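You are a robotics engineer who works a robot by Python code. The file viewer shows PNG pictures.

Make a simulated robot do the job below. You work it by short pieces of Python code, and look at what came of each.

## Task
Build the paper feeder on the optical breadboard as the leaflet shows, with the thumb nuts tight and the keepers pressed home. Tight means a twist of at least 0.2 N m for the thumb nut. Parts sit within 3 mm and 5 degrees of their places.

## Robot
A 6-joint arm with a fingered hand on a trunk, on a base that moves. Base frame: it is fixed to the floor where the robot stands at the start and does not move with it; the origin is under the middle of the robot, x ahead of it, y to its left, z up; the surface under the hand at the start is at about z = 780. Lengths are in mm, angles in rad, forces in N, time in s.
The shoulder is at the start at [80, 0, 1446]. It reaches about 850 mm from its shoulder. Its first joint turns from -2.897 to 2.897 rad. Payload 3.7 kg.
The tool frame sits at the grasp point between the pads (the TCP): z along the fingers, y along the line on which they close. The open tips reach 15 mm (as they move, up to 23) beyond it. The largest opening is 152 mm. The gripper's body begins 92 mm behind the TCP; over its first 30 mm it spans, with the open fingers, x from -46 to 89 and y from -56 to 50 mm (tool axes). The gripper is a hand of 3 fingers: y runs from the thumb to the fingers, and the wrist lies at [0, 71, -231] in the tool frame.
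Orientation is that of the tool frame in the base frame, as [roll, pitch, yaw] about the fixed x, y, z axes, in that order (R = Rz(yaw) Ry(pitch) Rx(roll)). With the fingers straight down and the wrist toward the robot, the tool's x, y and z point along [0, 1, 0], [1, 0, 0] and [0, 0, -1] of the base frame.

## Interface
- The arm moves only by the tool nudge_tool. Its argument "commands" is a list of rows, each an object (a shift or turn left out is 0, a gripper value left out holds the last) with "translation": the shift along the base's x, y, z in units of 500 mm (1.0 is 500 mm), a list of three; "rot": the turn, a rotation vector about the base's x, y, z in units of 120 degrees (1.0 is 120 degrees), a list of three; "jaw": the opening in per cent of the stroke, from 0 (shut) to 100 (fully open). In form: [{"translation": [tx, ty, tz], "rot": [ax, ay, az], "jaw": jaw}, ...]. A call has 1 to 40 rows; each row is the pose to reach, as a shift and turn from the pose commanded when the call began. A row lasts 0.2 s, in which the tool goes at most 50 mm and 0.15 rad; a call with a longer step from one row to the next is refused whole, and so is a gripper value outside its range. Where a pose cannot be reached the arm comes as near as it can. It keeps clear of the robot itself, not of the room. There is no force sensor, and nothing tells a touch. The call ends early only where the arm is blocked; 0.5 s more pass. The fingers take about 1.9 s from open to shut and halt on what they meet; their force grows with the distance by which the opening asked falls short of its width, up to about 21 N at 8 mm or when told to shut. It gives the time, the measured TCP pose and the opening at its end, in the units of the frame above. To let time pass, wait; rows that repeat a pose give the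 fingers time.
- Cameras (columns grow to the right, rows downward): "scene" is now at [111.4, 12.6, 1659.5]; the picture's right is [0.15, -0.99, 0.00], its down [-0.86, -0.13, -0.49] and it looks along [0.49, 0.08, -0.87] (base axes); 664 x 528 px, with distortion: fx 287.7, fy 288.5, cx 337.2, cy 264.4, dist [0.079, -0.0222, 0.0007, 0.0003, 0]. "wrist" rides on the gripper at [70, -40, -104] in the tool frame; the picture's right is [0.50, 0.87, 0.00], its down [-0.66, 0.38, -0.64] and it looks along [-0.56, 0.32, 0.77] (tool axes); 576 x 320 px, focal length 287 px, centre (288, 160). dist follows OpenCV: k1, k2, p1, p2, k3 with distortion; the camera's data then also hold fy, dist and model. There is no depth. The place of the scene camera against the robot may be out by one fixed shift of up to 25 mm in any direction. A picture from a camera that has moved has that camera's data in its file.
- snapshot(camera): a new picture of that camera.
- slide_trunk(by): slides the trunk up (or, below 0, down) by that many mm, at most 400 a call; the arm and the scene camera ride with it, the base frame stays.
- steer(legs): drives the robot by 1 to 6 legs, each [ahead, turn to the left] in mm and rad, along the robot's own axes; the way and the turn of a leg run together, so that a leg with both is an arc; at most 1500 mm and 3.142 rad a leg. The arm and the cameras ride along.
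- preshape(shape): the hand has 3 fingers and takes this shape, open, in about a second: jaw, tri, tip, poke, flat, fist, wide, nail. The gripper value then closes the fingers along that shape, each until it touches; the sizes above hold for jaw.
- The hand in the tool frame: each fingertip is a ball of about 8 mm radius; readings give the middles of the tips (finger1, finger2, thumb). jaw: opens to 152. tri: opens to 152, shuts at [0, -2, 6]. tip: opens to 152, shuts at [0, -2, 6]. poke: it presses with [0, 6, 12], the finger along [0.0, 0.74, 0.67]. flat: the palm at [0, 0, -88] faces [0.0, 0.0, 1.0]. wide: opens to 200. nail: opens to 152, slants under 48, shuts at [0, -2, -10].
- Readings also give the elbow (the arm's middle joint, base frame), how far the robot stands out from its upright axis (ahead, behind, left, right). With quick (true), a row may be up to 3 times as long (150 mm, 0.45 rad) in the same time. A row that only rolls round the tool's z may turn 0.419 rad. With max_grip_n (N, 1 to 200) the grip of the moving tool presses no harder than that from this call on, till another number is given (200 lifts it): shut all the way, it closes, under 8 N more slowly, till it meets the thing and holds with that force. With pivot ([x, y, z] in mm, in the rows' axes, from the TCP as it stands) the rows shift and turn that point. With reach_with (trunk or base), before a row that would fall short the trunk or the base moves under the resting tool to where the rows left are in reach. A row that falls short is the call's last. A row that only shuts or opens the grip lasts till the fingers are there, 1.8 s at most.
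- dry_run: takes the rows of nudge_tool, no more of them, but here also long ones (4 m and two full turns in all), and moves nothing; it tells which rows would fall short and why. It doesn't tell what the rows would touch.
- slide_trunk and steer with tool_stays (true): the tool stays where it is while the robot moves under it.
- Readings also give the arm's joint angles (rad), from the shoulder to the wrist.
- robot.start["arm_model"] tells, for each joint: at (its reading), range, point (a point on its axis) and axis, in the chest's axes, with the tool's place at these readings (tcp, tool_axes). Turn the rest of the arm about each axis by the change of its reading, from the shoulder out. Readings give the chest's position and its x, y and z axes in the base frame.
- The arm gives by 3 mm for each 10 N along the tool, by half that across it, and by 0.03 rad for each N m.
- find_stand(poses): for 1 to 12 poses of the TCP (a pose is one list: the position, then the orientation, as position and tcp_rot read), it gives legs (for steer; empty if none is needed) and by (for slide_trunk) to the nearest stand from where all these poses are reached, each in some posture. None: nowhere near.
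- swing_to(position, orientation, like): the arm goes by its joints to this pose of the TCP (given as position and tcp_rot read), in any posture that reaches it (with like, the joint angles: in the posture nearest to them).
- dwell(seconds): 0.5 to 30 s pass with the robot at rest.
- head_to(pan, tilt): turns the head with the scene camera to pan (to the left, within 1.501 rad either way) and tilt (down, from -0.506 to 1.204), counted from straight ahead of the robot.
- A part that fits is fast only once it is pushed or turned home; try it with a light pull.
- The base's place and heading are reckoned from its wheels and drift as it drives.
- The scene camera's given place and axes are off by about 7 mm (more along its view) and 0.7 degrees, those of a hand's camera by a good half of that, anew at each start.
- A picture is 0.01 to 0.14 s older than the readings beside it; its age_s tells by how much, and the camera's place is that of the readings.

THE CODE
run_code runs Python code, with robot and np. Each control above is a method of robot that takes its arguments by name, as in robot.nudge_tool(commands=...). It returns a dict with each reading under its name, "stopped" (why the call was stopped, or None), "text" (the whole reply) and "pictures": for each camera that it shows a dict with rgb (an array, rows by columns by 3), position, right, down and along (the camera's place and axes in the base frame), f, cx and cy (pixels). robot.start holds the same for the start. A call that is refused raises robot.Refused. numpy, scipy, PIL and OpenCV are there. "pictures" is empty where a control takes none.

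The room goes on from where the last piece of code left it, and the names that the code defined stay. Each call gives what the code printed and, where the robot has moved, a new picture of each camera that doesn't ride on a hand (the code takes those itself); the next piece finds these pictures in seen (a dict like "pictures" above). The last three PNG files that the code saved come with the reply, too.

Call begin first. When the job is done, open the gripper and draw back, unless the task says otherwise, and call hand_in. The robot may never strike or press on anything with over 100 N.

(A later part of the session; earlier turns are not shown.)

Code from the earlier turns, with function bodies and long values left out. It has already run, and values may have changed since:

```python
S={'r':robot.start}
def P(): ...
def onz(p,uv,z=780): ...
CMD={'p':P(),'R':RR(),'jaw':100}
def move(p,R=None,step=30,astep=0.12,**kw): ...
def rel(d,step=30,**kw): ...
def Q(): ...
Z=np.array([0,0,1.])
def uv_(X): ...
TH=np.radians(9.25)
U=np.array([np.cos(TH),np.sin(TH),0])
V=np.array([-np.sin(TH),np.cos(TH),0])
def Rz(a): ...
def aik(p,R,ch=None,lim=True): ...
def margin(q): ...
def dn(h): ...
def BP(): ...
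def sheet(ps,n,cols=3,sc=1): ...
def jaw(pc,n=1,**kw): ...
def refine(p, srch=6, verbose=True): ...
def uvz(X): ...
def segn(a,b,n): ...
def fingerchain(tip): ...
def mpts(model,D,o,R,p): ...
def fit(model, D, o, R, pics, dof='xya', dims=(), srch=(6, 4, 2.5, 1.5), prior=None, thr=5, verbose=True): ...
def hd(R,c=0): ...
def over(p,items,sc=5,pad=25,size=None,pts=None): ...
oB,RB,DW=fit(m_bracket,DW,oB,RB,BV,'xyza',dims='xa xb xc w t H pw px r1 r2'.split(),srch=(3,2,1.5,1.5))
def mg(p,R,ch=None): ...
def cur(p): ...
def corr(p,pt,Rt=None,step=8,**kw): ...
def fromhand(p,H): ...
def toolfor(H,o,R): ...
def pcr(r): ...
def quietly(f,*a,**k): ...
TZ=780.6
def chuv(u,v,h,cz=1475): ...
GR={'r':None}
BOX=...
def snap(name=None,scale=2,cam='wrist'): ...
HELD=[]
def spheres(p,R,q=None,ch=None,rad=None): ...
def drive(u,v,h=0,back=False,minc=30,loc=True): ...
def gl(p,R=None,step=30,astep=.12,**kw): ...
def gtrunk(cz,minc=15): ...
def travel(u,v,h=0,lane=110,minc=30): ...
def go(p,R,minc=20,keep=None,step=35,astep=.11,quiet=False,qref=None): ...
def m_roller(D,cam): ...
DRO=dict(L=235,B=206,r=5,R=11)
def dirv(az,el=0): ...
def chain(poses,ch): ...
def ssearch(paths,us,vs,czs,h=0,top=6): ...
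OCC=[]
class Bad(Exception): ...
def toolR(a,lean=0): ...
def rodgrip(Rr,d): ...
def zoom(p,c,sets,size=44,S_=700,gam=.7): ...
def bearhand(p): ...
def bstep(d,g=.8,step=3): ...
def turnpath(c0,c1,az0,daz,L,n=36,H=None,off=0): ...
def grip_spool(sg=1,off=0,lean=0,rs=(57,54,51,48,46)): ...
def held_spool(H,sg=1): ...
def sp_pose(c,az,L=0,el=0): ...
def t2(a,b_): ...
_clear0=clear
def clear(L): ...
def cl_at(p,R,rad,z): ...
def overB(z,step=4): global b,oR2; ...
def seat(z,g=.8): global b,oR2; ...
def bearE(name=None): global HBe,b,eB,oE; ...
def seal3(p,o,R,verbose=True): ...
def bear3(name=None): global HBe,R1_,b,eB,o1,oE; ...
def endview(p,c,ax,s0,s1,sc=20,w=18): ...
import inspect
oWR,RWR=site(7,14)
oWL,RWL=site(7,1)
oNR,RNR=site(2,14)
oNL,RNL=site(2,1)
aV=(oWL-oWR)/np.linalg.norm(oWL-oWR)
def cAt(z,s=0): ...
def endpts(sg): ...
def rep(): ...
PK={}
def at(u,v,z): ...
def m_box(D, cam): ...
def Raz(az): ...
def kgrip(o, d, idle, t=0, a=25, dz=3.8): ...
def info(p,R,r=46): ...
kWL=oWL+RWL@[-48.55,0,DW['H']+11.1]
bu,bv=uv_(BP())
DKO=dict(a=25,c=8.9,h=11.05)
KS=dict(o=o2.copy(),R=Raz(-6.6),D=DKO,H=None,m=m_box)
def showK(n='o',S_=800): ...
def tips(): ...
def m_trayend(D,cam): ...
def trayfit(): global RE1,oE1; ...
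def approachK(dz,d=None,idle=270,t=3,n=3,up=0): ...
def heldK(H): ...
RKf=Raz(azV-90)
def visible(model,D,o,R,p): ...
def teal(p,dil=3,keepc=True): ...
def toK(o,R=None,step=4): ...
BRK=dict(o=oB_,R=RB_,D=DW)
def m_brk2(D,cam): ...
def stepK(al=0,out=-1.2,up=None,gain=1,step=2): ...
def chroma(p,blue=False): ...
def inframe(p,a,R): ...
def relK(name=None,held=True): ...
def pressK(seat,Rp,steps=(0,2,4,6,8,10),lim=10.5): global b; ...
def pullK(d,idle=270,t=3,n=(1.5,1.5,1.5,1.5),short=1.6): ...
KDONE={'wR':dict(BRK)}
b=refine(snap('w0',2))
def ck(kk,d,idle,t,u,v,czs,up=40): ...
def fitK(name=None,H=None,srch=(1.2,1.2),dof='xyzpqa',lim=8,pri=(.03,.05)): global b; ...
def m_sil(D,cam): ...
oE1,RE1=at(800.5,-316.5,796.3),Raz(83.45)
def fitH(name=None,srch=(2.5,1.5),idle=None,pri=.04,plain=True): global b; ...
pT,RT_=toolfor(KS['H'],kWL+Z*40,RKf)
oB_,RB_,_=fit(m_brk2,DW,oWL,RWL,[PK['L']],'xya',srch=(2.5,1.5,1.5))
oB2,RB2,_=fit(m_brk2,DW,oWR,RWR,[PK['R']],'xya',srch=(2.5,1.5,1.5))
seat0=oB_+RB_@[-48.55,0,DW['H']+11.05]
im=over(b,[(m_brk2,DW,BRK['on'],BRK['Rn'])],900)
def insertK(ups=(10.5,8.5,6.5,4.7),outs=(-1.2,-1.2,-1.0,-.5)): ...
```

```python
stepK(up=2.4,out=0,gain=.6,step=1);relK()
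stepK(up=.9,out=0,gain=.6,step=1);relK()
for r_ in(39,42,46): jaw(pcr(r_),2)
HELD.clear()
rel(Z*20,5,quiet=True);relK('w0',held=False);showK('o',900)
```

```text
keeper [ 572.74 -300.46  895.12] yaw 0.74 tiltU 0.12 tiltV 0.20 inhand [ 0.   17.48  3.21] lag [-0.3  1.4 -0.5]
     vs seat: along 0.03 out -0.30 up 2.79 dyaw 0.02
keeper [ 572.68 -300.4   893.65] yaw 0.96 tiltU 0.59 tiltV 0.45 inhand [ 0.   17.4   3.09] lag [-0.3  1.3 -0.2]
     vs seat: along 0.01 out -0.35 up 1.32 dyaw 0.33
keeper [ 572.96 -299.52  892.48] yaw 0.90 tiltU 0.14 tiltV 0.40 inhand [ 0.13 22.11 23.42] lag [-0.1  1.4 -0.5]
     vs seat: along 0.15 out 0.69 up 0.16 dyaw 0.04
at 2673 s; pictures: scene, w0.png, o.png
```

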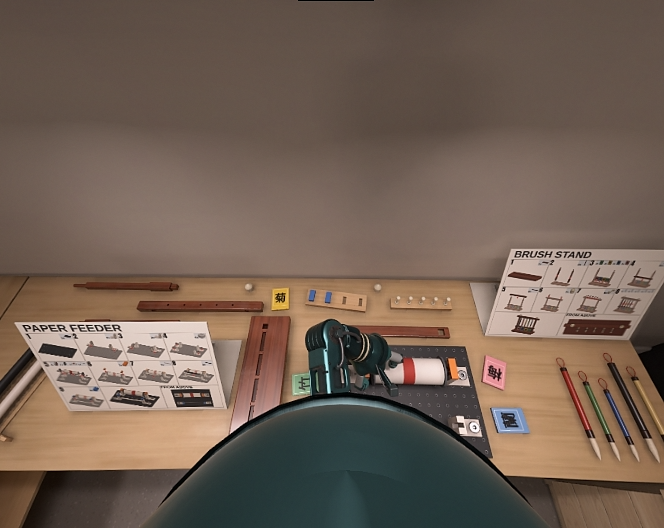

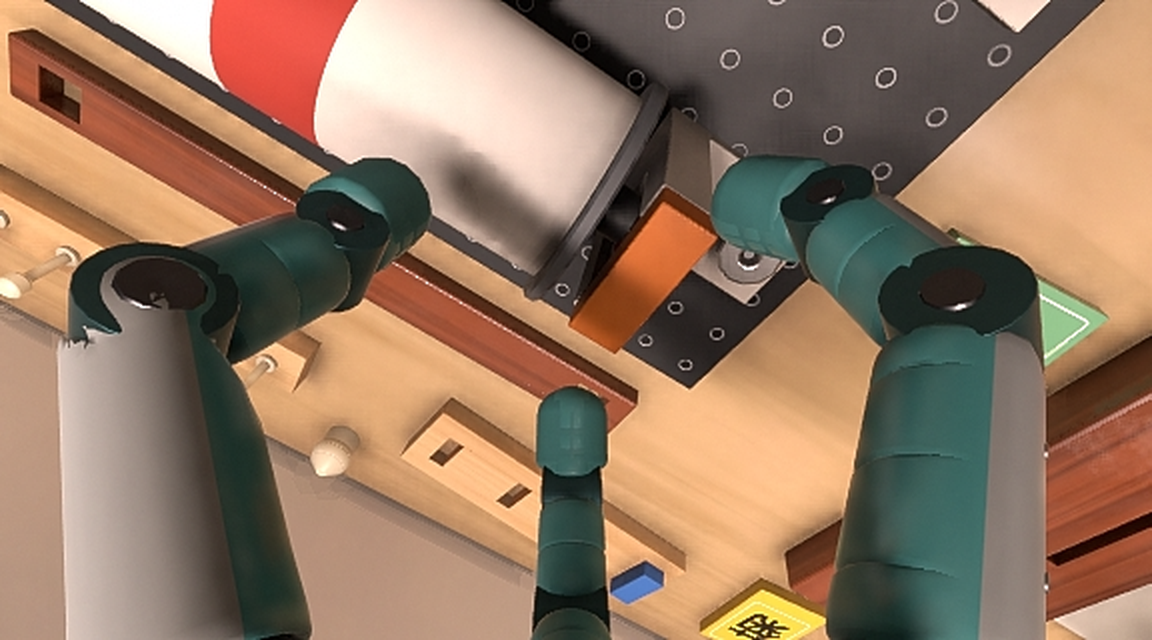

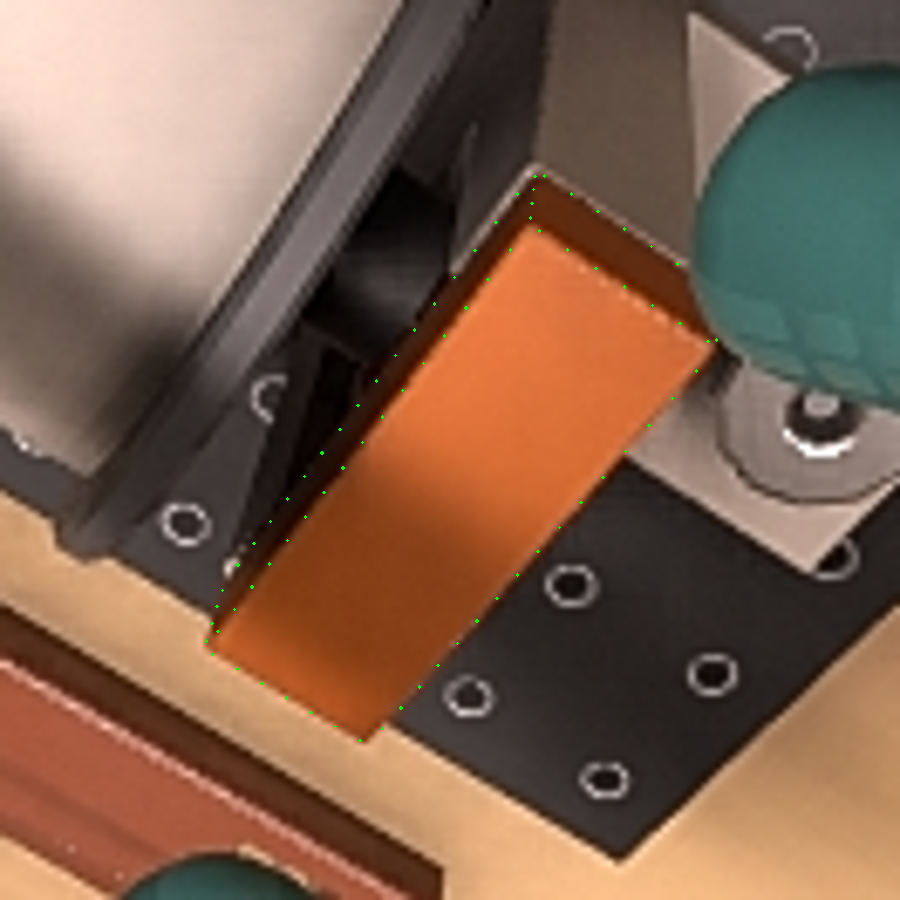

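```python
def pressK(seat,d,idle,steps=(0,2,4,6,8),lim=9):
    global b
    _,Rp=kgrip(seat,d,idle,0);jaw(0,2)
    pp=seat+Z*16.6-d*1.7
    r=gl(pp+Z*12,Rp,10,quiet=True,minc=-5,skip=('wL','wR','nL','nR','spool'));assert r
    b=refine(snap(),verbose=False);corr(b,pp+Z*3,Rp,3,quiet=True);b=refine(snap(),verbose=False)
    l0=cur(b)[0]-CMD['p'];c0=CMD['p']+(pp-cur(b)[0])*[.7,.7,1];print('start',(uvz(cur(b)[0])-uvz(pp)).round(1))
    for s in steps:
        move(c0-Z*s,None,1,quiet=True);b=refine(snap(),verbose=False);lag=(cur(b)[0]-CMD['p']-l0)
        print(s,'tcp',(uvz(cur(b)[0])-uvz(pp)).round(1),'lag %.1f'%lag[2],np.round(S['r']['fingertips'],0).tolist())
        if lag[2]>lim: break
    snap('w0',2);move(c0+Z*9,None,3,quiet=True)
rel(Z*15,5,quiet=True)
pressK(BRK['seat'],aV,150)
```

```text
start [ 0.2 -0.6  3.3]
0 tcp [-0.   0.3 -0.4] lag -0.4 [[6.0, 4.0, 6.0], [-6.0, 3.0, 6.0], [-0.0, -4.0, 6.0]]
2 tcp [ 0.2 -0.1 -0.4] lag 1.6 [[6.0, 4.0, 6.0], [-6.0, 4.0, 6.0], [-0.0, -4.0, 6.0]]
4 tcp [ 0.3 -0.1 -0.5] lag 3.5 [[6.0, 4.0, 6.0], [-6.0, 4.0, 6.0], [-0.0, -4.0, 6.0]]
6 tcp [ 0.5 -0.3 -0.7] lag 5.3 [[6.0, 4.0, 6.0], [-6.0, 4.0, 6.0], [-0.0, -4.0, 6.0]]
8 tcp [ 0.6 -0.3 -0.9] lag 7.1 [[6.0, 4.0, 6.0], [-6.0, 4.0, 6.0], [-0.0, -4.0, 6.0]]
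at 2686 s; pictures: scene, w0.png
```

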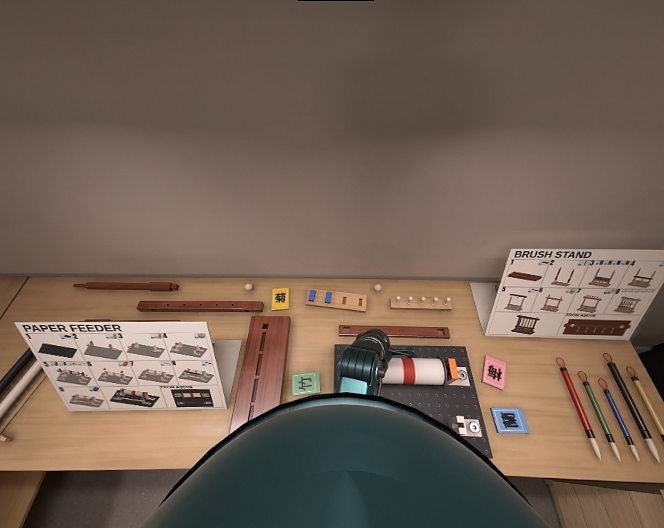

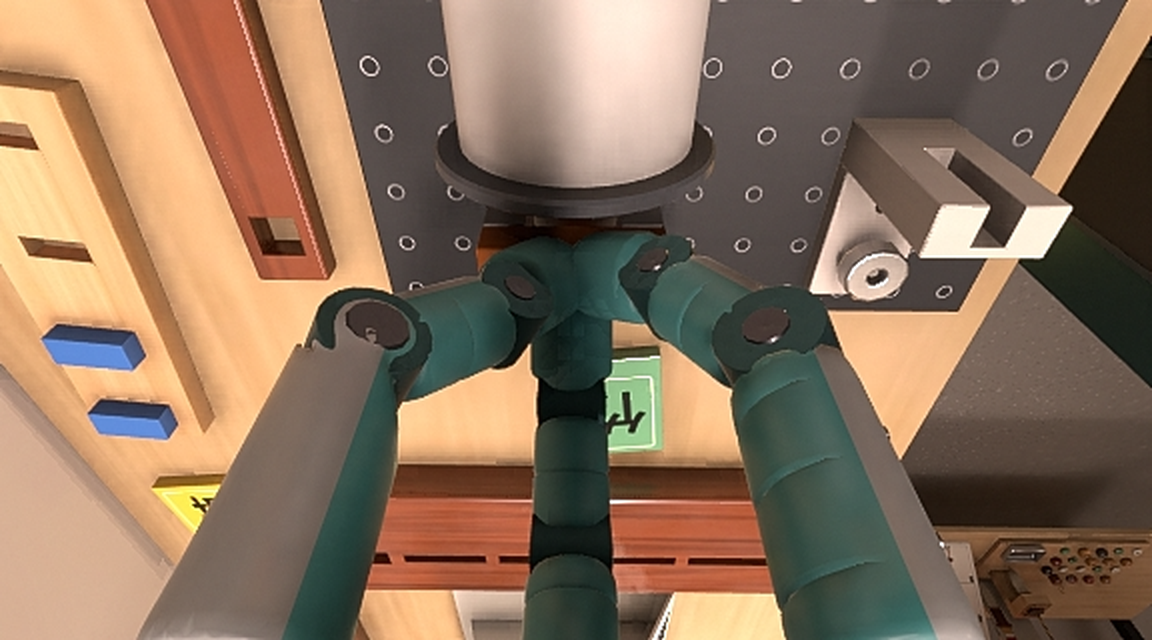

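```python
def relK(name=None,held=True):
    if held: fitH(name)
    else: fitK(name)
    if BRK.get('fix'): o,R=BRK['o'],BRK['R']
    else:
        OCC[:]=[(KS['o'],KS['R'],m_box(KS['D'],None)[1])]
        o,R,_=quietly(fit,m_brk2,BRK['D'],BRK['o'],BRK['R'],[b],'xya',srch=(2,1.5),thr=4);OCC.clear()
        if np.linalg.norm(o-BRK['o'])>2: raise Bad('bracket fit jumped')
    BRK['on'],BRK['Rn']=o,R;seat=o+R@[-48.55,0,BRK['D']['H']+11.05];BRK['seat']=seat
    ey=R[:,1]*np.sign(R[:,1]@U);BRK['ey']=ey;d=KS['o']-seat
    BRK['e']=np.array([d@ey,d@R[:,0],d[2]]);dy=np.degrees(np.arcsin(np.cross(ey,KS['R'][:,0]*np.sign(KS['R'][:,0]@ey))[2]));BRK['dy']=dy
    print('     vs seat: along %.2f out %.2f up %.2f dyaw %.2f'%(*BRK['e'],dy))
BRK['fix']=True
pullK(aV,150,2,n=(1.5,1.5,1.5));snap('w0',2);showK()
```

```text
keeper [ 572.61 -299.87  892.59] yaw 1.20 tiltU 0.95 tiltV 0.66 inhand [ 17.8  -10.91  21.47] lag [-0.7  1.6 -0.2]
     vs seat: along -0.04 out 0.36 up 0.26 dyaw 0.51
keeper [ 572.72 -299.81  892.53] yaw 1.01 tiltU 0.48 tiltV 1.07 inhand [16.79 -9.18  1.71] lag [-0.2  2.2 -1.3]
     vs seat: along 0.07 out 0.42 up 0.20 dyaw 0.32
keeper [ 573.17 -300.05  893.07] yaw 2.59 tiltU 3.12 tiltV 1.27 inhand [ 0.   18.63  1.78] lag [-0.2  1.5 -0.7]
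     vs seat: along 0.52 out 0.17 up 0.74 dyaw 1.89
keeper [ 573.03 -300.12  893.12] yaw 1.82 tiltU 1.60 tiltV 0.48 inhand [ 0.   19.18  2.75] lag [-0.3  1.9 -1.1]
     vs seat: along 0.38 out 0.11 up 0.79 dyaw 1.13
keeper [ 572.9  -299.63  893.28] yaw 1.43 tiltU 0.90 tiltV 5.85 inhand [ 0.   18.63  4.07] lag [-0.4  1.8 -1.2]
     vs seat: along 0.26 out 0.60 up 0.95 dyaw 0.74
keeper [ 573.02 -299.4   893.05] yaw 2.31 tiltU 2.69 tiltV 6.43 inhand [ 0.   18.45  6.48] lag [-0.3  1.8 -0.5]
     vs seat: along 0.38 out 0.83 up 0.72 dyaw 1.61
at 2696 s; pictures: scene, w0.png, o.png
```

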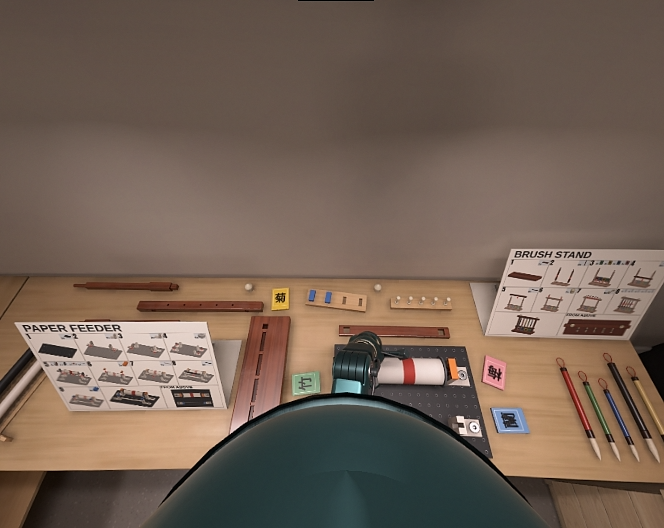

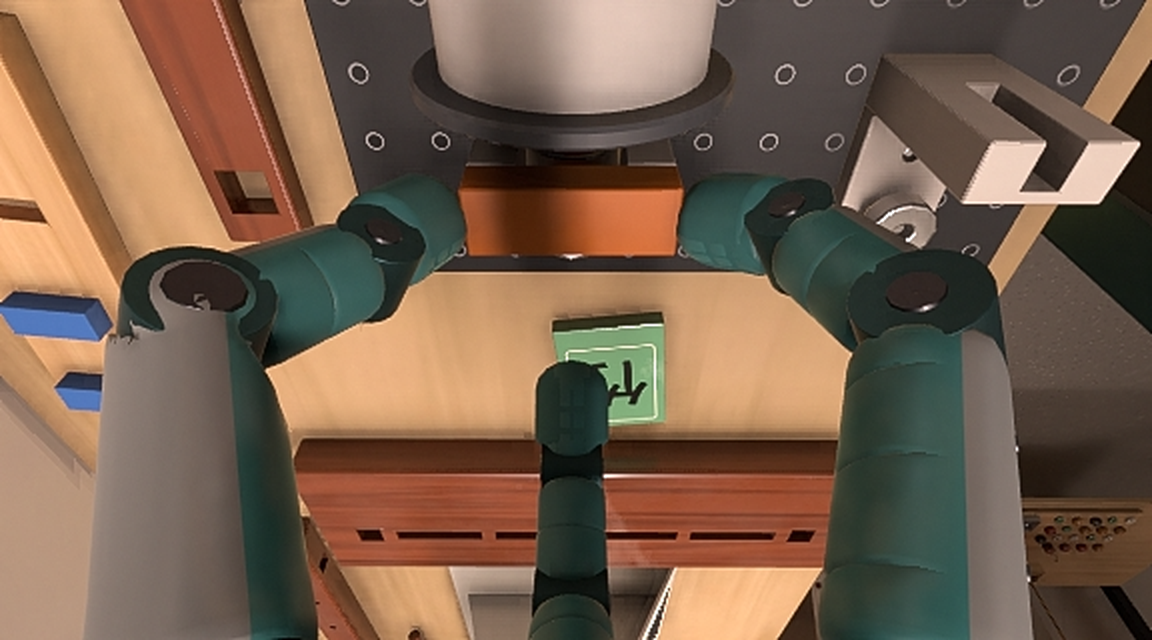

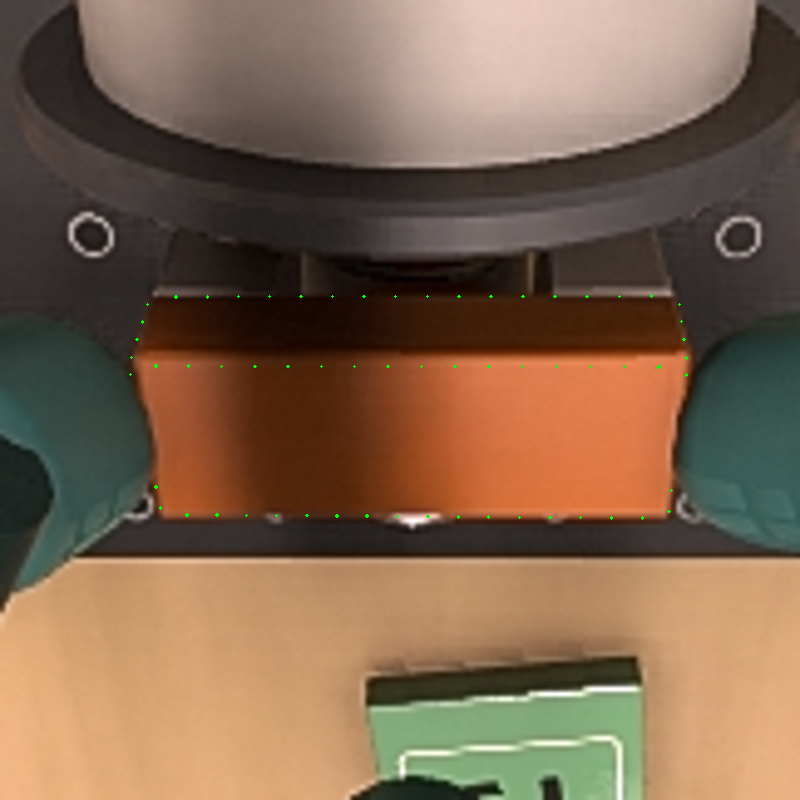

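```python
for r_ in(39,46): jaw(pcr(r_),2)
rel(Z*60,10,quiet=True);BOX['wL']=(547,598,-312,-290,894);KDONE['wL']=dict(BRK)
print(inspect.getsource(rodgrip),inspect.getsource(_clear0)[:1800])
rW,cW=rodgrip(11,3);print(rW,cW)
aW=dirv(-14.9,0);cN=(oNL+oNR)/2;print(uvz(cN))
def rodpose(c,a,lean): R=toolR(a,lean);return c-R@cW,R
def pathinfo(pa,u,v,h,cz):
    ch=chuv(u,v,h,cz);c=chain(pa,ch)
    if c is None: return None
    cl={}
    g=GR['r'];GR['r']=32
    for (p_,R_),q in zip(pa,c[1]):
        for k,x in clear(spheres(p_,R_,q,ch)).items(): cl[k]=min(cl.get(k,1e9),x)
    GR['r']=g
    return round(float(c[0]),2),round(float(c[1][0][6]),1),{k:x for k,x in cl.items() if x<40 and k not in('table','rack')}
for sg in(1,-1):
    pa=[]
    for c in(at(536,650.4,798.4),at(549,699,798.4)):
        p_,R_=rodpose(c,aW*sg,0);pa+=[(p_+Z*80,R_),(p_,R_)]
    print('heading',hd(R_,1))
    for r_ in ssearch([pa],[0,40,80,120,160],[450,520,590,660,730],[1380,1420,1460,1500],h=0,top=5): print(r_,pathinfo(pa,*r_[1:3],0,r_[3]))
```

```text
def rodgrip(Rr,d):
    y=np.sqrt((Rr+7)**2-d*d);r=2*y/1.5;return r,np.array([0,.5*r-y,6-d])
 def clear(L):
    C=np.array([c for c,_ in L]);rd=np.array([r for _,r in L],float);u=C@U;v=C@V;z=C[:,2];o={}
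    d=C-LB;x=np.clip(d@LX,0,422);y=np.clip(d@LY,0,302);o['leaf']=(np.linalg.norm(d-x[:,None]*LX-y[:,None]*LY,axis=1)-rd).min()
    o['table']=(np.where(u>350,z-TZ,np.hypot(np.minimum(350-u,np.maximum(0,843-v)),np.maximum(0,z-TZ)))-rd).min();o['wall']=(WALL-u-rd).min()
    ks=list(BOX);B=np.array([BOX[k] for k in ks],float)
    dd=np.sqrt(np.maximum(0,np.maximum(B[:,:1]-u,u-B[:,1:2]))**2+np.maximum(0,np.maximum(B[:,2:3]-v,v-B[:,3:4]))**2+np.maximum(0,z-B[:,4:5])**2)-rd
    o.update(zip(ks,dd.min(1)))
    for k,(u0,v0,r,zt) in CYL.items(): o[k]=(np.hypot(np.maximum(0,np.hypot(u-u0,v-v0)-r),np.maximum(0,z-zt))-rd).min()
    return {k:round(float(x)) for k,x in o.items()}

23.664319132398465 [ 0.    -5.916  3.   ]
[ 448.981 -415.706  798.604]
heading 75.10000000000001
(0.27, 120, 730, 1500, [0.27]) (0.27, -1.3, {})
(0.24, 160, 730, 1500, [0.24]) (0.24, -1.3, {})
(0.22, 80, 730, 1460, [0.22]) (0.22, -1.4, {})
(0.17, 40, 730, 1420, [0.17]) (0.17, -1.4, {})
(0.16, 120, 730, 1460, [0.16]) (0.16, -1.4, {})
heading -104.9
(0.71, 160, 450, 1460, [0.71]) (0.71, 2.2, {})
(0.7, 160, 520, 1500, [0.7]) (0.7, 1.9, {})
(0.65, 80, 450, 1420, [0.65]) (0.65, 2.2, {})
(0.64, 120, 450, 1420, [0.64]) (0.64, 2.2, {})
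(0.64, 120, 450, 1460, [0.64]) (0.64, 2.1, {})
at 2699 s; pictures: scene
```

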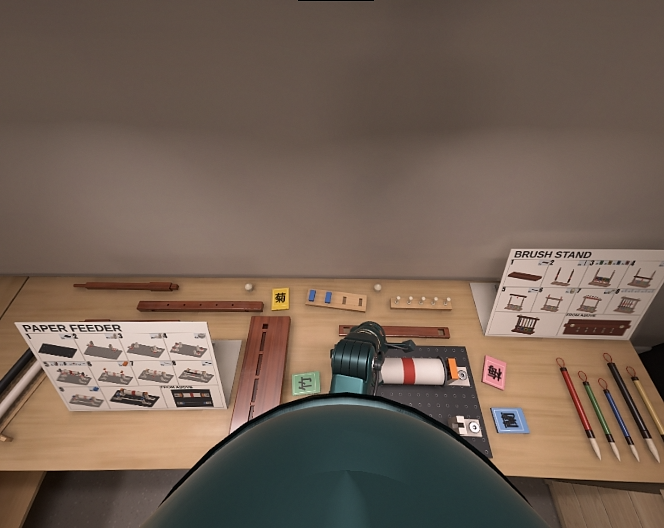

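```python
pa=[rodpose(cN+Z*z,aV,0) for z in(130,80,30)];print(hd(pa[0][1],1))
for r_ in ssearch([pa],[30,70,110],[-60,-120,-180,-240],[1420,1450,1480],h=-45,top=8): print(r_,pathinfo(pa,*r_[1:3],-45,r_[3]))
print(Q().round(2))
# carry pose: keep q7 on the positive side
for hh in(-135,-120):
  for z in(960,1000,1040):
    print(hh,z,[(round(float(margin(q)),2),q.round(1).tolist()) for q in aik(at(bu+440,bv,z),dn(hh)) if q[5]<0])
```

```text
-179.44294899371462
(0.68, 110, -120, 1480, [0.68]) (0.68, 2.3, {'board': 18, 'spool': 20})
(0.67, 70, -120, 1480, [0.67]) (0.67, 2.3, {'board': 18, 'spool': 20})
(0.66, 110, -60, 1480, [0.66]) (0.66, 2.1, {'board': 18, 'spool': 20})
(0.64, 30, -60, 1450, [0.64]) (0.64, 2.3, {'board': 18, 'spool': 20})
(0.64, 70, -60, 1450, [0.64]) (0.64, 2.3, {'board': 18, 'spool': 20})
(0.62, 30, -60, 1420, [0.62]) (0.62, 2.4, {'board': 18, 'spool': 20})
(0.62, 30, -120, 1480, [0.62]) (0.62, 2.4, {'board': 18, 'spool': 20})
(0.62, 70, -120, 1450, [0.62]) (0.62, 2.4, {'board': 18, 'spool': 20})
[ 0.13 -0.36  0.    2.23 -0.23 -1.23 -2.74]
-135 960 [(0.55, [0.2, 0.0, 0.0, 1.9, 0.6, -1.5, 2.3])]
-135 1000 [(0.42, [0.2, 0.1, 0.0, 2.0, 0.5, -1.6, 2.3])]
-135 1040 [(0.29, [0.2, 0.1, 0.0, 2.1, 0.6, -1.7, 2.4])]
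-120 960 [(0.4, [0.2, 0.1, 0.0, 1.8, 0.7, -1.6, 2.0])]
-120 1000 [(0.28, [0.2, 0.1, 0.0, 1.9, 0.7, -1.7, 2.1])]
-120 1040 [(0.17, [0.2, 0.2, 0.0, 2.0, 0.7, -1.8, 2.2])]
at 2699 s; pictures: none, as the robot has not moved
```

```python
jaw(pcr(34),2)
r=go(at(bu+440,bv,1000),dn(-135),25);assert r
print(Q().round(2))
ok=travel(105,450,0);print(uvz(P()))
```

```text
t2711 uvz [ 695.3 -231.4  998.8] h -135.2 w 51.0 m 0.42 cz 1479  
[ 0.15  0.08  0.    1.96  0.54 -1.58  2.34]
NOT DRIVEN {'leaf': 26, 'strut': 55}
[ 551.001 -229.96   998.2  ]
at 2713 s; pictures: scene
```

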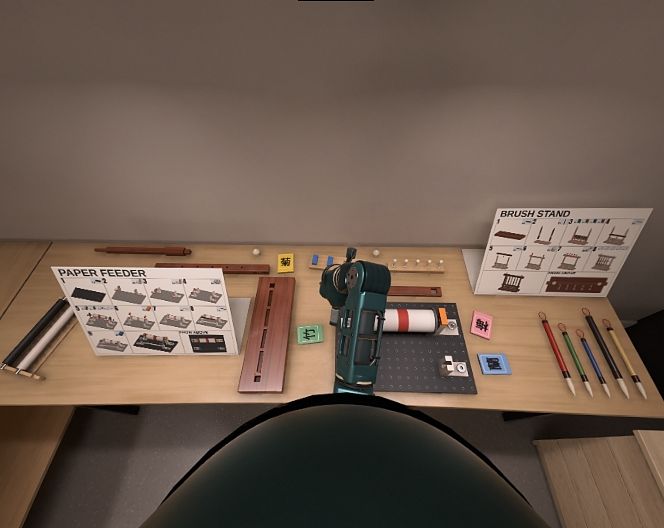

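```python
r=drive(105,450,30);print(uvz(P()))
if r:
    assert gtrunk(1440)
    p_,R_=rodpose(at(536,650.4,798.4),-aW,0)
    r=go(p_+Z*110,R_,25);b=snap('w0',2)
```

```text
{}  loc: inl 22 / 101 vspan -128.0 853.0 shift [-16.  -16.2] turn -0.96
base [ 86. 449.] 31.5
[456.943 676.243 999.3  ]
t2724 uvz [456.5 677.  960. ] h -104.0 w 51.0 m 0.42 cz 1440  
t2726 uvz [535.1 644.3 910.1] h -104.8 w 51.0 m 0.56 cz 1440
at 2725 s; pictures: scene, w0.png
```

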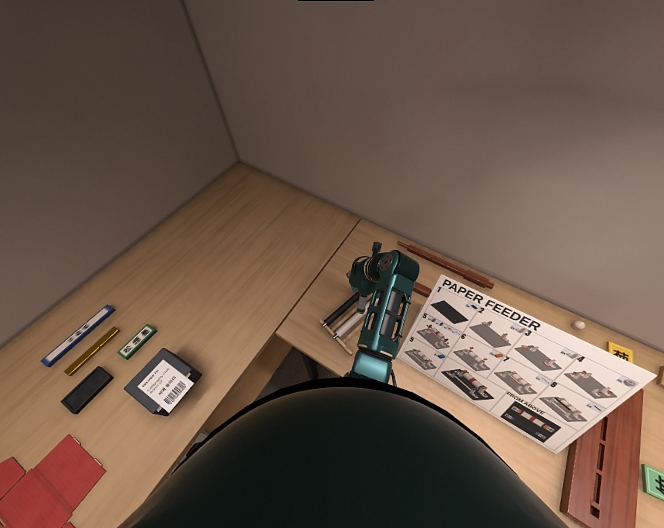

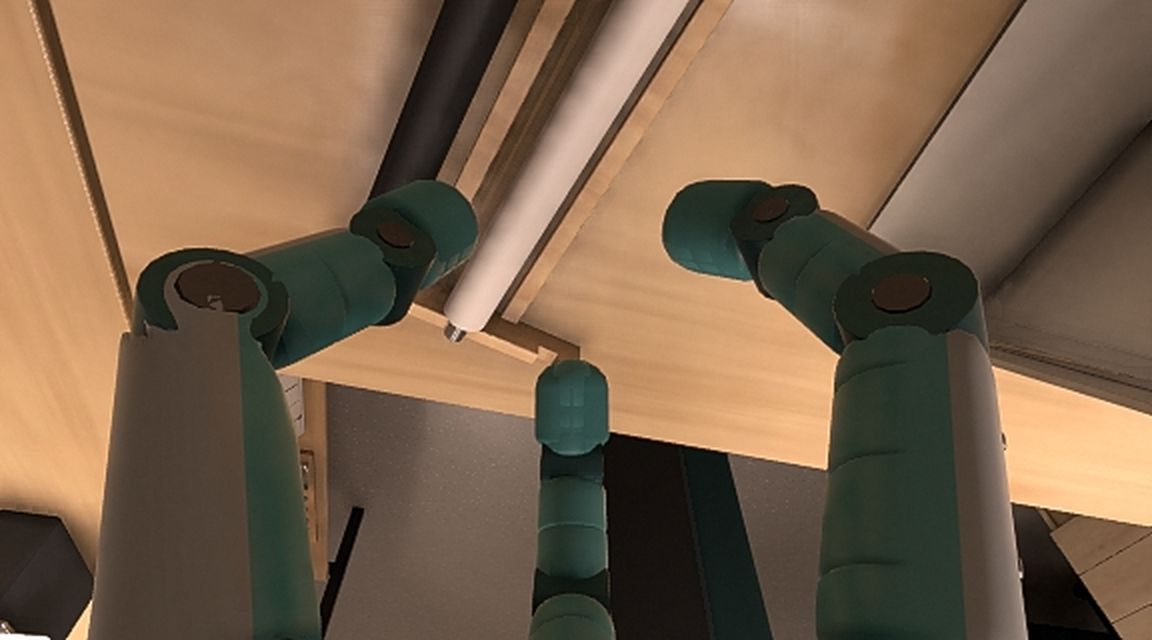

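```python
jaw(100,2);RV=[snap()]
R_=CMD['R'];p0_=CMD['p'].copy()
for i,d in enumerate((aW*90+Z*10,aW*175+np.cross(Z,aW)*25+Z*20)):
    assert gl(p0_+d,R_,25,quiet=True,minc=20);RV.append(snap('r%d'%i,2))
for p in RV: p['mask']=teal(p,3,False)
# first guess from the stub end in the first picture
e0=onz(RV[0],(227,166),798.4);print(uvz(e0),uvz(e0+aW*112))
```

```text
NOT RUN {'leaf': 69} 999.0
Traceback (most recent call last):
  File "code320", line 4, in <module>
    assert gl(p0_+d,R_,25,quiet=True,minc=20);RV.append(snap('r%d'%i,2))
           ~~^^^^^^^^^^^^^^^^^^^^^^^^^^^^^^^^
AssertionError
at 2729 s; pictures: scene, r0.png
```

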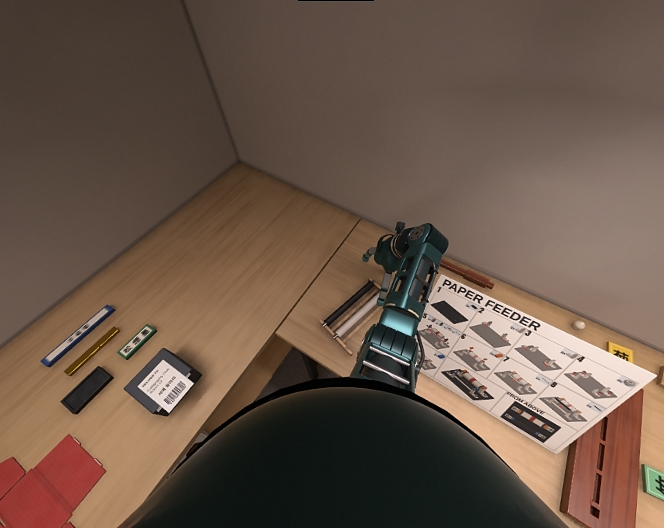

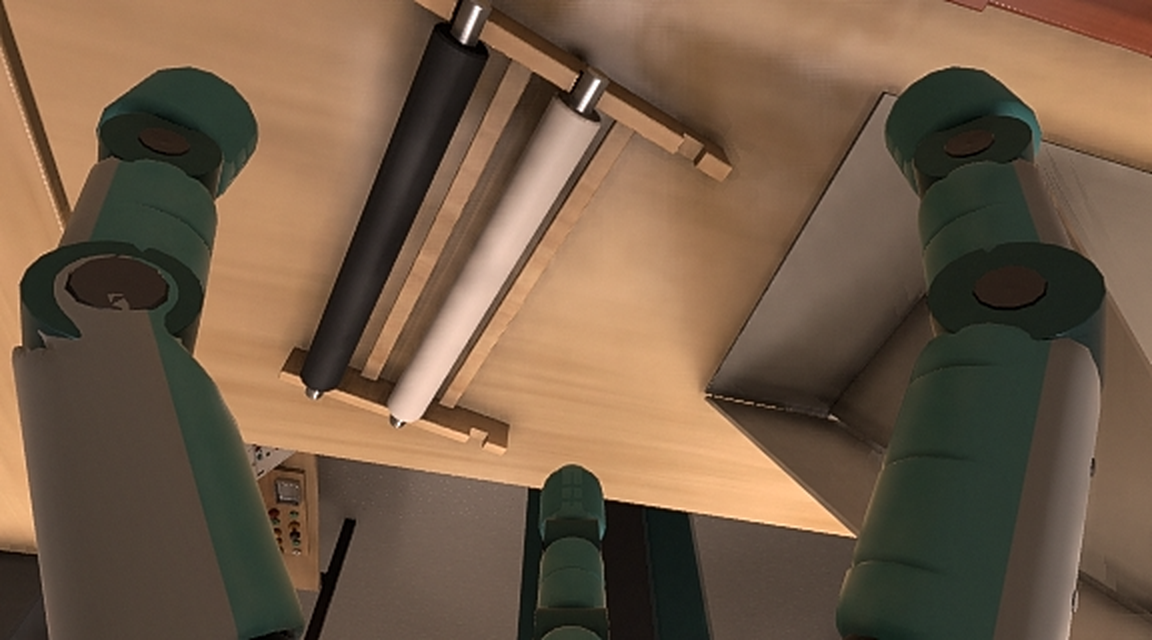

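```python
for p in RV: p['mask']=teal(p,3,False)
def Rax(a): a=a/np.linalg.norm(a);x=np.cross(Z,a);x/=np.linalg.norm(x);return np.c_[x,np.cross(a,x),a]
ROL={}
for nm_,pa_,pb_ in(('W',(297,38),(198,212)),('K',(237,2),(157,198))):
    e1_,e0_=onz(RV[1],pa_,798.4),onz(RV[1],pb_,798.4);a_=(e1_-e0_)/np.linalg.norm(e1_-e0_);print(np.linalg.norm(e1_-e0_))
    o,R,D=fit(m_roller,DRO,e1_-a_*116,Rax(a_),RV,'xya',srch=(8,5,3,1.5))
    o,R,D=fit(m_roller,DRO,o,R,RV,'xyzpqa',dims=('L','B','R','r'),srch=(2.5,1.5,1.5));ROL[nm_]=(o,R,D);print(hd(R,2))
sheet([over(p,[(m_roller,D,o,R) for o,R,D in ROL.values()],900) for p in RV],'o',2)
```

```text
237.06340780267314
fit n [85, 125] med 0.31 uvz [530.77 644.31 798.4 ] yaw 75.19 zax [ 0.995 -0.097  0.   ] {}
fit n [83, 123] med 0.24 uvz [529.9  644.23 796.36] yaw 74.94 zax [ 0.995 -0.099 -0.008] {'L': 235.2, 'B': 205.56, 'R': 11.23, 'r': 4.97}
-14.925593306304709
236.513753355489
fit n [80, 129] med 0.31 uvz [544.01 692.63 798.4 ] yaw 75.15 zax [ 0.995 -0.098  0.   ] {}
fit n [80, 130] med 0.29 uvz [544.61 692.4  801.01] yaw 75.05 zax [ 0.995 -0.099  0.019] {'L': 236.12, 'B': 205.99, 'R': 10.68, 'r': 4.8}
-14.934328317172445
at 2729 s; pictures: o.png
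```

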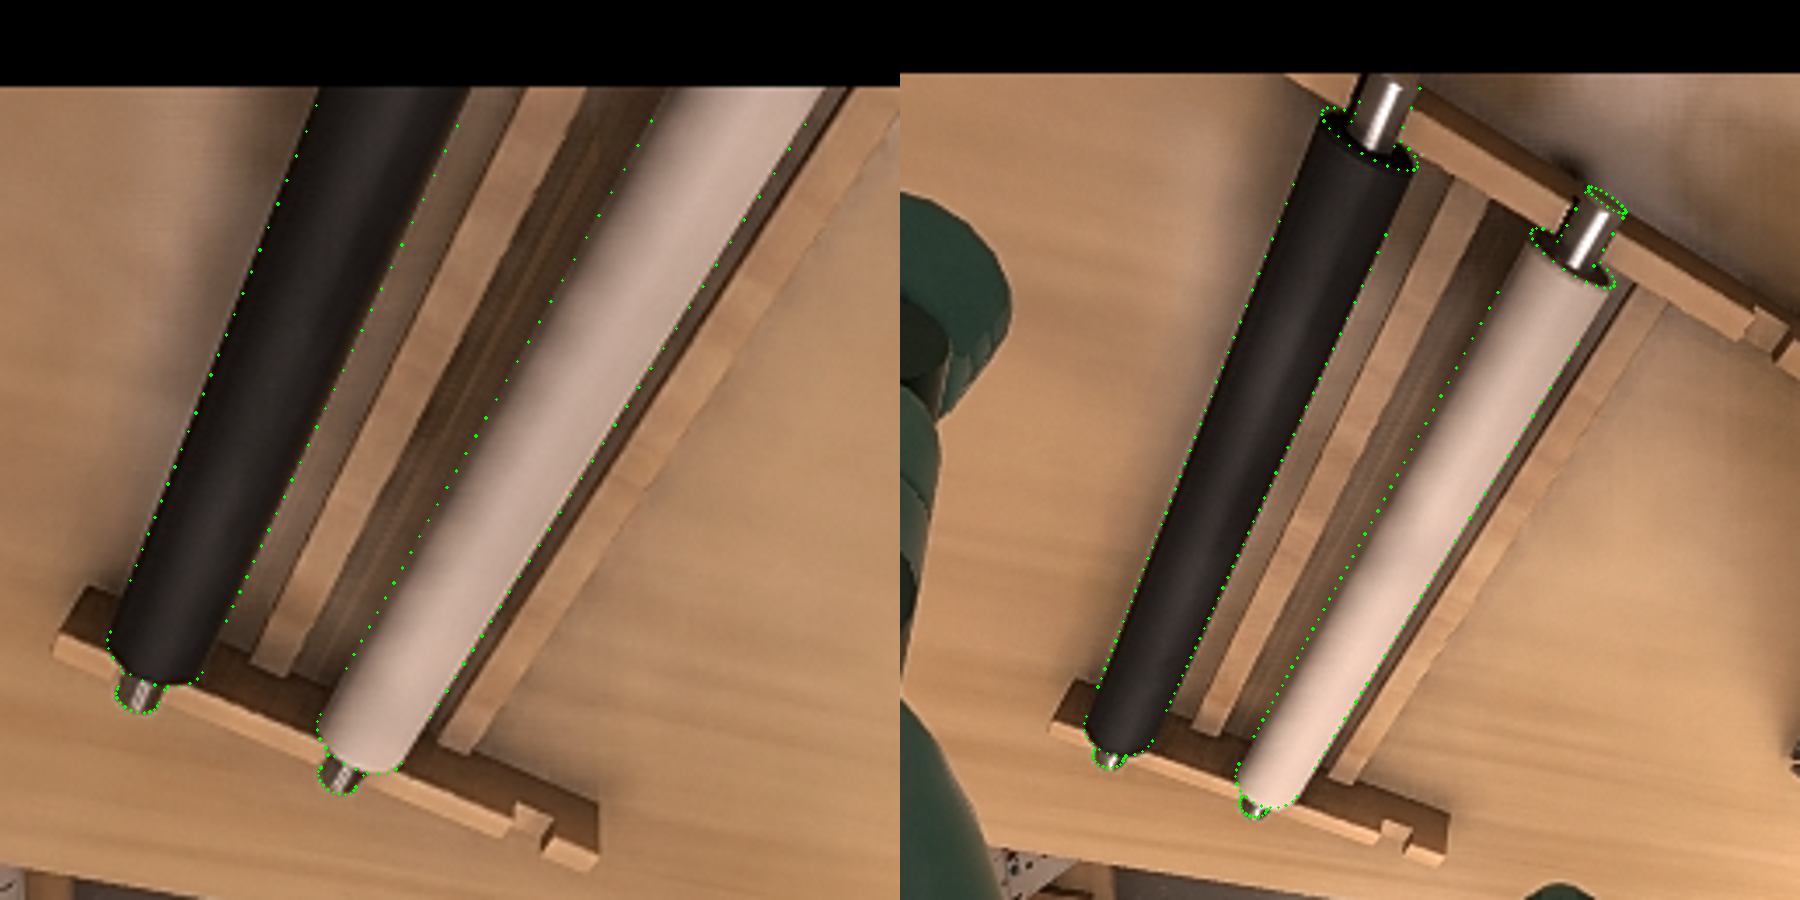

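```python
oWt,RWt,_=fit(m_roller,DRO,np.r_[ROL['W'][0][:2],798.4],Rax(dirv(-14.9,0)),RV,'xya',srch=(3,1.5))
oKb,RKb,_=fit(m_roller,DRO,np.r_[ROL['K'][0][:2],798.4],Rax(dirv(-14.9,0)),RV,'xya',srch=(3,1.5))
def m_slat(D,cam):
    c,h=D['c'],D['h'];E=[segn((-90,s*c,z),(90,s*c,z),30) for s in(1,-1) for z in(0,h)]
    return E,[('box',(-105,-c,0),(105,c,h))]
for h0_ in(3,5):
    os_=(oWt+oKb)/2;os_[2]=TZ
    os_,Rs_,Ds_=fit(m_slat,dict(c=4,h=h0_),os_,Raz(-14.9),RV,'y',dims=('c','h'),srch=(2.5,1.5,1.5))
sheet([zoom(p,(oWt+oKb)/2-aW*75-Z*12,[(mpts(m_slat,Ds_,os_,Rs_,p)[0]@Rs_.T+os_,(0,255,0))],90,800) for p in RV[:1]]+[zoom(RV[1],(oWt+oKb)/2+aW*90-Z*12,[(mpts(m_slat,Ds_,os_,Rs_,RV[1])[0]@Rs_.T+os_,(0,255,0))],90,800)],'o',2)
```

```text
fit n [85, 123] med 0.31 uvz [530.74 644.3  798.4 ] yaw 75.17 zax [ 0.995 -0.097  0.   ] {}
fit n [80, 129] med 0.32 uvz [544.06 692.62 798.4 ] yaw 75.15 zax [ 0.995 -0.098  0.   ] {}
fit n [64, 90] med 0.3 uvz [537.46 668.86 780.6 ] yaw -14.9 zax [0. 0. 1.] {'c': 4.58, 'h': -1.64}
fit n [86, 120] med 0.29 uvz [537.46 668.86 780.6 ] yaw -14.9 zax [0. 0. 1.] {'c': 4.61, 'h': -0.54}
at 2729 s; pictures: o.png
```

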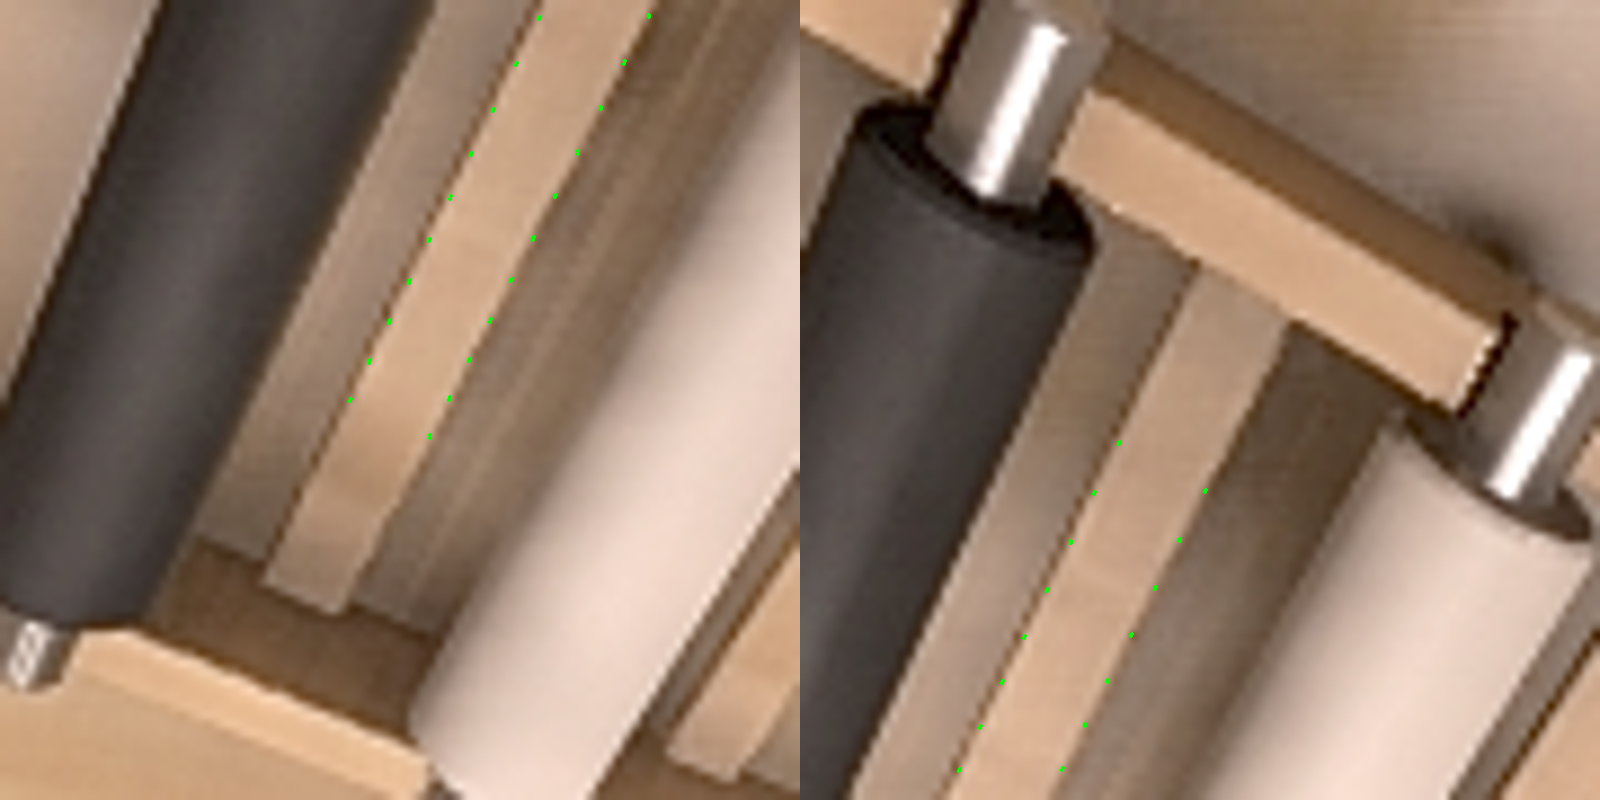

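```python
for r_ in(21,25,28,31): print(r_,[(np.round(c,1).tolist(),rr) for c,rr in fingerchain(np.array([0,-r_,6.]))])
def rodclear(p,R,r_,o,a):
    out=[]
    for ang in(30,150,270):
        c=fingerchain(np.array([r_*np.cos(np.radians(ang)),r_*np.sin(np.radians(ang)),6]));m=1e9
        for (A_,ra),(B_,rb) in zip(c[:-1],c[1:]):
            for t in np.linspace(0,1,6):
                X=p+R@(A_+(B_-A_)*t)-o;m=min(m,np.linalg.norm(X-a*(X@a))-11-(ra+(rb-ra)*t))
        out.append(round(m,1))
    return out
for sg in(-1,1):
  for lean in(-15,-10,-5,0,5,10,15):
    R=toolR(aW*sg,lean);p=oWt-R@[0,-6.5,4.5]
    print(sg,lean,rodclear(p,R,28,oKb,aW),'tip bottoms',[round((p+R@[28*np.cos(np.radians(g)),28*np.sin(np.radians(g)),6])[2]-10-TZ,1) for g in(30,270)],mg(p,R))
```

```text
21 [([0.0, -21.0, 6.0], 10), ([0.0, -38.9, -11.1], 11), ([0.0, -51.6, -43.2], 13), ([0.0, -32.0, -105.0], 17)]
25 [([0.0, -25.0, 6.0], 10), ([0.0, -42.4, -11.6], 11), ([0.0, -53.8, -44.1], 13), ([0.0, -32.0, -105.0], 17)]
28 [([0.0, -28.0, 6.0], 10), ([0.0, -45.1, -11.9], 11), ([0.0, -55.4, -44.8], 13), ([0.0, -32.0, -105.0], 17)]
31 [([0.0, -31.0, 6.0], 10), ([0.0, -47.8, -12.2], 11), ([0.0, -57.1, -45.4], 13), ([0.0, -32.0, -105.0], 17)]
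-1 -15 [np.float64(49.4), np.float64(49.4), np.float64(-11.6)] tip bottoms [np.float64(11.7), np.float64(0.8)] 0.68
-1 -10 [np.float64(49.6), np.float64(49.6), np.float64(-8.8)] tip bottoms [np.float64(9.9), np.float64(2.6)] 0.74
-1 -5 [np.float64(49.7), np.float64(49.7), np.float64(-5.5)] tip bottoms [np.float64(8.1), np.float64(4.4)] 0.78
-1 0 [np.float64(49.6), np.float64(49.6), np.float64(-2.1)] tip bottoms [np.float64(6.3), np.float64(6.3)] 0.8
-1 5 [np.float64(49.5), np.float64(49.5), np.float64(0.8)] tip bottoms [np.float64(4.5), np.float64(8.2)] 0.8
-1 10 [np.float64(49.2), np.float64(49.2), np.float64(3.5)] tip bottoms [np.float64(2.8), np.float64(10.1)] 0.79
-1 15 [np.float64(48.9), np.float64(48.9), np.float64(6.0)] tip bottoms [np.float64(1.0), np.float64(11.9)] 0.75
1 -15 [np.float64(9.0), np.float64(9.0), np.float64(49.9)] tip bottoms [np.float64(11.7), np.float64(0.8)] 0.4
1 -10 [np.float64(7.8), np.float64(7.8), np.float64(50.2)] tip bottoms [np.float64(9.9), np.float64(2.6)] 0.39
1 -5 [np.float64(6.2), np.float64(6.2), np.float64(50.5)] tip bottoms [np.float64(8.1), np.float64(4.4)] 0.23
1 0 [np.float64(4.3), np.float64(4.3), np.float64(50.6)] tip bottoms [np.float64(6.3), np.float64(6.3)] -9
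1 5 [np.float64(2.1), np.float64(2.1), np.float64(50.7)] tip bottoms [np.float64(4.5), np.float64(8.2)] -9
1 10 [np.float64(-0.3), np.float64(-0.3), np.float64(50.6)] tip bottoms [np.float64(2.8), np.float64(10.1)] -9
1 15 [np.float64(-2.3), np.float64(-2.3), np.float64(50.4)] tip bottoms [np.float64(1.0), np.float64(11.9)] -9
at 2729 s; pictures: none, as the robot has not moved
```

```python
bu,bv=uv_(BP());hB=np.degrees(BP()[2]-TH)
for lean in(-4,-6,-8):
    R=toolR(aW,lean);p=oWt-R@[0,-6.5,4.5]
    print(lean,[(cz,pathinfo([(p+Z*70,R),(p,R)],bu,bv,hB,cz)) for cz in(1380,1400,1420,1440,1460)])
pa=[rodpose(cN+Z*z,aV,0) for z in(130,80,30)]
for r_ in ssearch([pa],[30,70,110,150],[-620,-680,-740],[1420,1450,1480],h=40,top=8): print(r_,pathinfo(pa,*r_[1:3],40,r_[3]))
```

```text
-4 [(1380, None), (1400, None), (1420, None), (1440, (0.05, -0.9, {})), (1460, None)]
-6 [(1380, None), (1400, None), (1420, None), (1440, (0.06, -0.9, {})), (1460, None)]
-8 [(1380, None), (1400, None), (1420, None), (1440, (0.06, -0.9, {})), (1460, (0.14, -0.9, {}))]
(0.73, 70, -740, 1480, [0.73]) (0.73, -2.3, {'board': 18, 'spool': 20})
(0.67, 110, -680, 1480, [0.67]) (0.67, -2.3, {'board': 18, 'spool': 20})
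(0.67, 110, -740, 1480, [0.67]) (0.67, -2.2, {'board': 18, 'spool': 20})
(0.65, 150, -680, 1480, [0.65]) (0.65, -2.2, {'board': 18, 'spool': 20})
(0.64, 70, -740, 1450, [0.64]) (0.64, -2.3, {'board': 18, 'spool': 20})
(0.63, 30, -740, 1450, [0.63]) (0.63, -2.4, {'board': 18, 'spool': 20})
(0.61, 110, -680, 1450, [0.61]) (0.61, -2.4, {'board': 18, 'spool': 20})
(0.6, 70, -680, 1480, [0.6]) (0.6, -2.4, {'board': 18, 'spool': 20})
at 2729 s; pictures: none, as the robot has not moved
```

```python
R=toolR(aW,-6);p=oWt-R@[0,-6.5,4.5];pa=[(p+Z*90,R),(p,R)]
for r_ in ssearch([pa],[60,100,140,180],[520,560,600,640],[1440,1470,1500,1530],h=0,top=8): print(r_,pathinfo(pa,*r_[1:3],0,r_[3]))
```

```text
(0.3, 140, 640, 1530, [0.3]) (0.3, -1.1, {})
(0.27, 180, 640, 1530, [0.27]) (0.27, -1.1, {})
(0.25, 140, 600, 1530, [0.25]) (0.25, -1.0, {})
(0.24, 100, 640, 1500, [0.24]) (0.24, -1.2, {})
(0.21, 180, 600, 1530, [0.21]) (0.21, -1.0, {})
(0.2, 60, 640, 1470, [0.2]) (0.2, -1.3, {})
(0.2, 100, 600, 1500, [0.2]) (0.2, -1.1, {})
(0.2, 140, 640, 1500, [0.2]) (0.2, -1.2, {})
at 2729 s; pictures: none, as the robot has not moved
```

```python
assert gtrunk(1515)
r=go(at(470,680,1010),dn(-105),25)
r=drive(120,630,10);assert r
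R=toolR(aW,-6);p=oWt-R@[0,-6.5,4.5]
r=go(p+Z*95-aW*70,R,25);assert r;RV=[snap('r0',2)]
r=gl(p+Z*80,R,25,quiet=True);RV.append(snap('r1',2));print(Q().round(2))
```

```text
t2730 uvz [622.  619.8 960. ] h -104.7 w 150.1 m 0.59 cz 1478  
t2731 uvz [ 467.4  680.6 1010.5] h -105.3 w 150.1 m 0.41 cz 1477  
NOT DRIVEN {'leg': -12}
Traceback (most recent call last):
  File "code326", line 3, in <module>
    r=drive(120,630,10);assert r
                               ^
AssertionError
at 2731 s; pictures: scene
```

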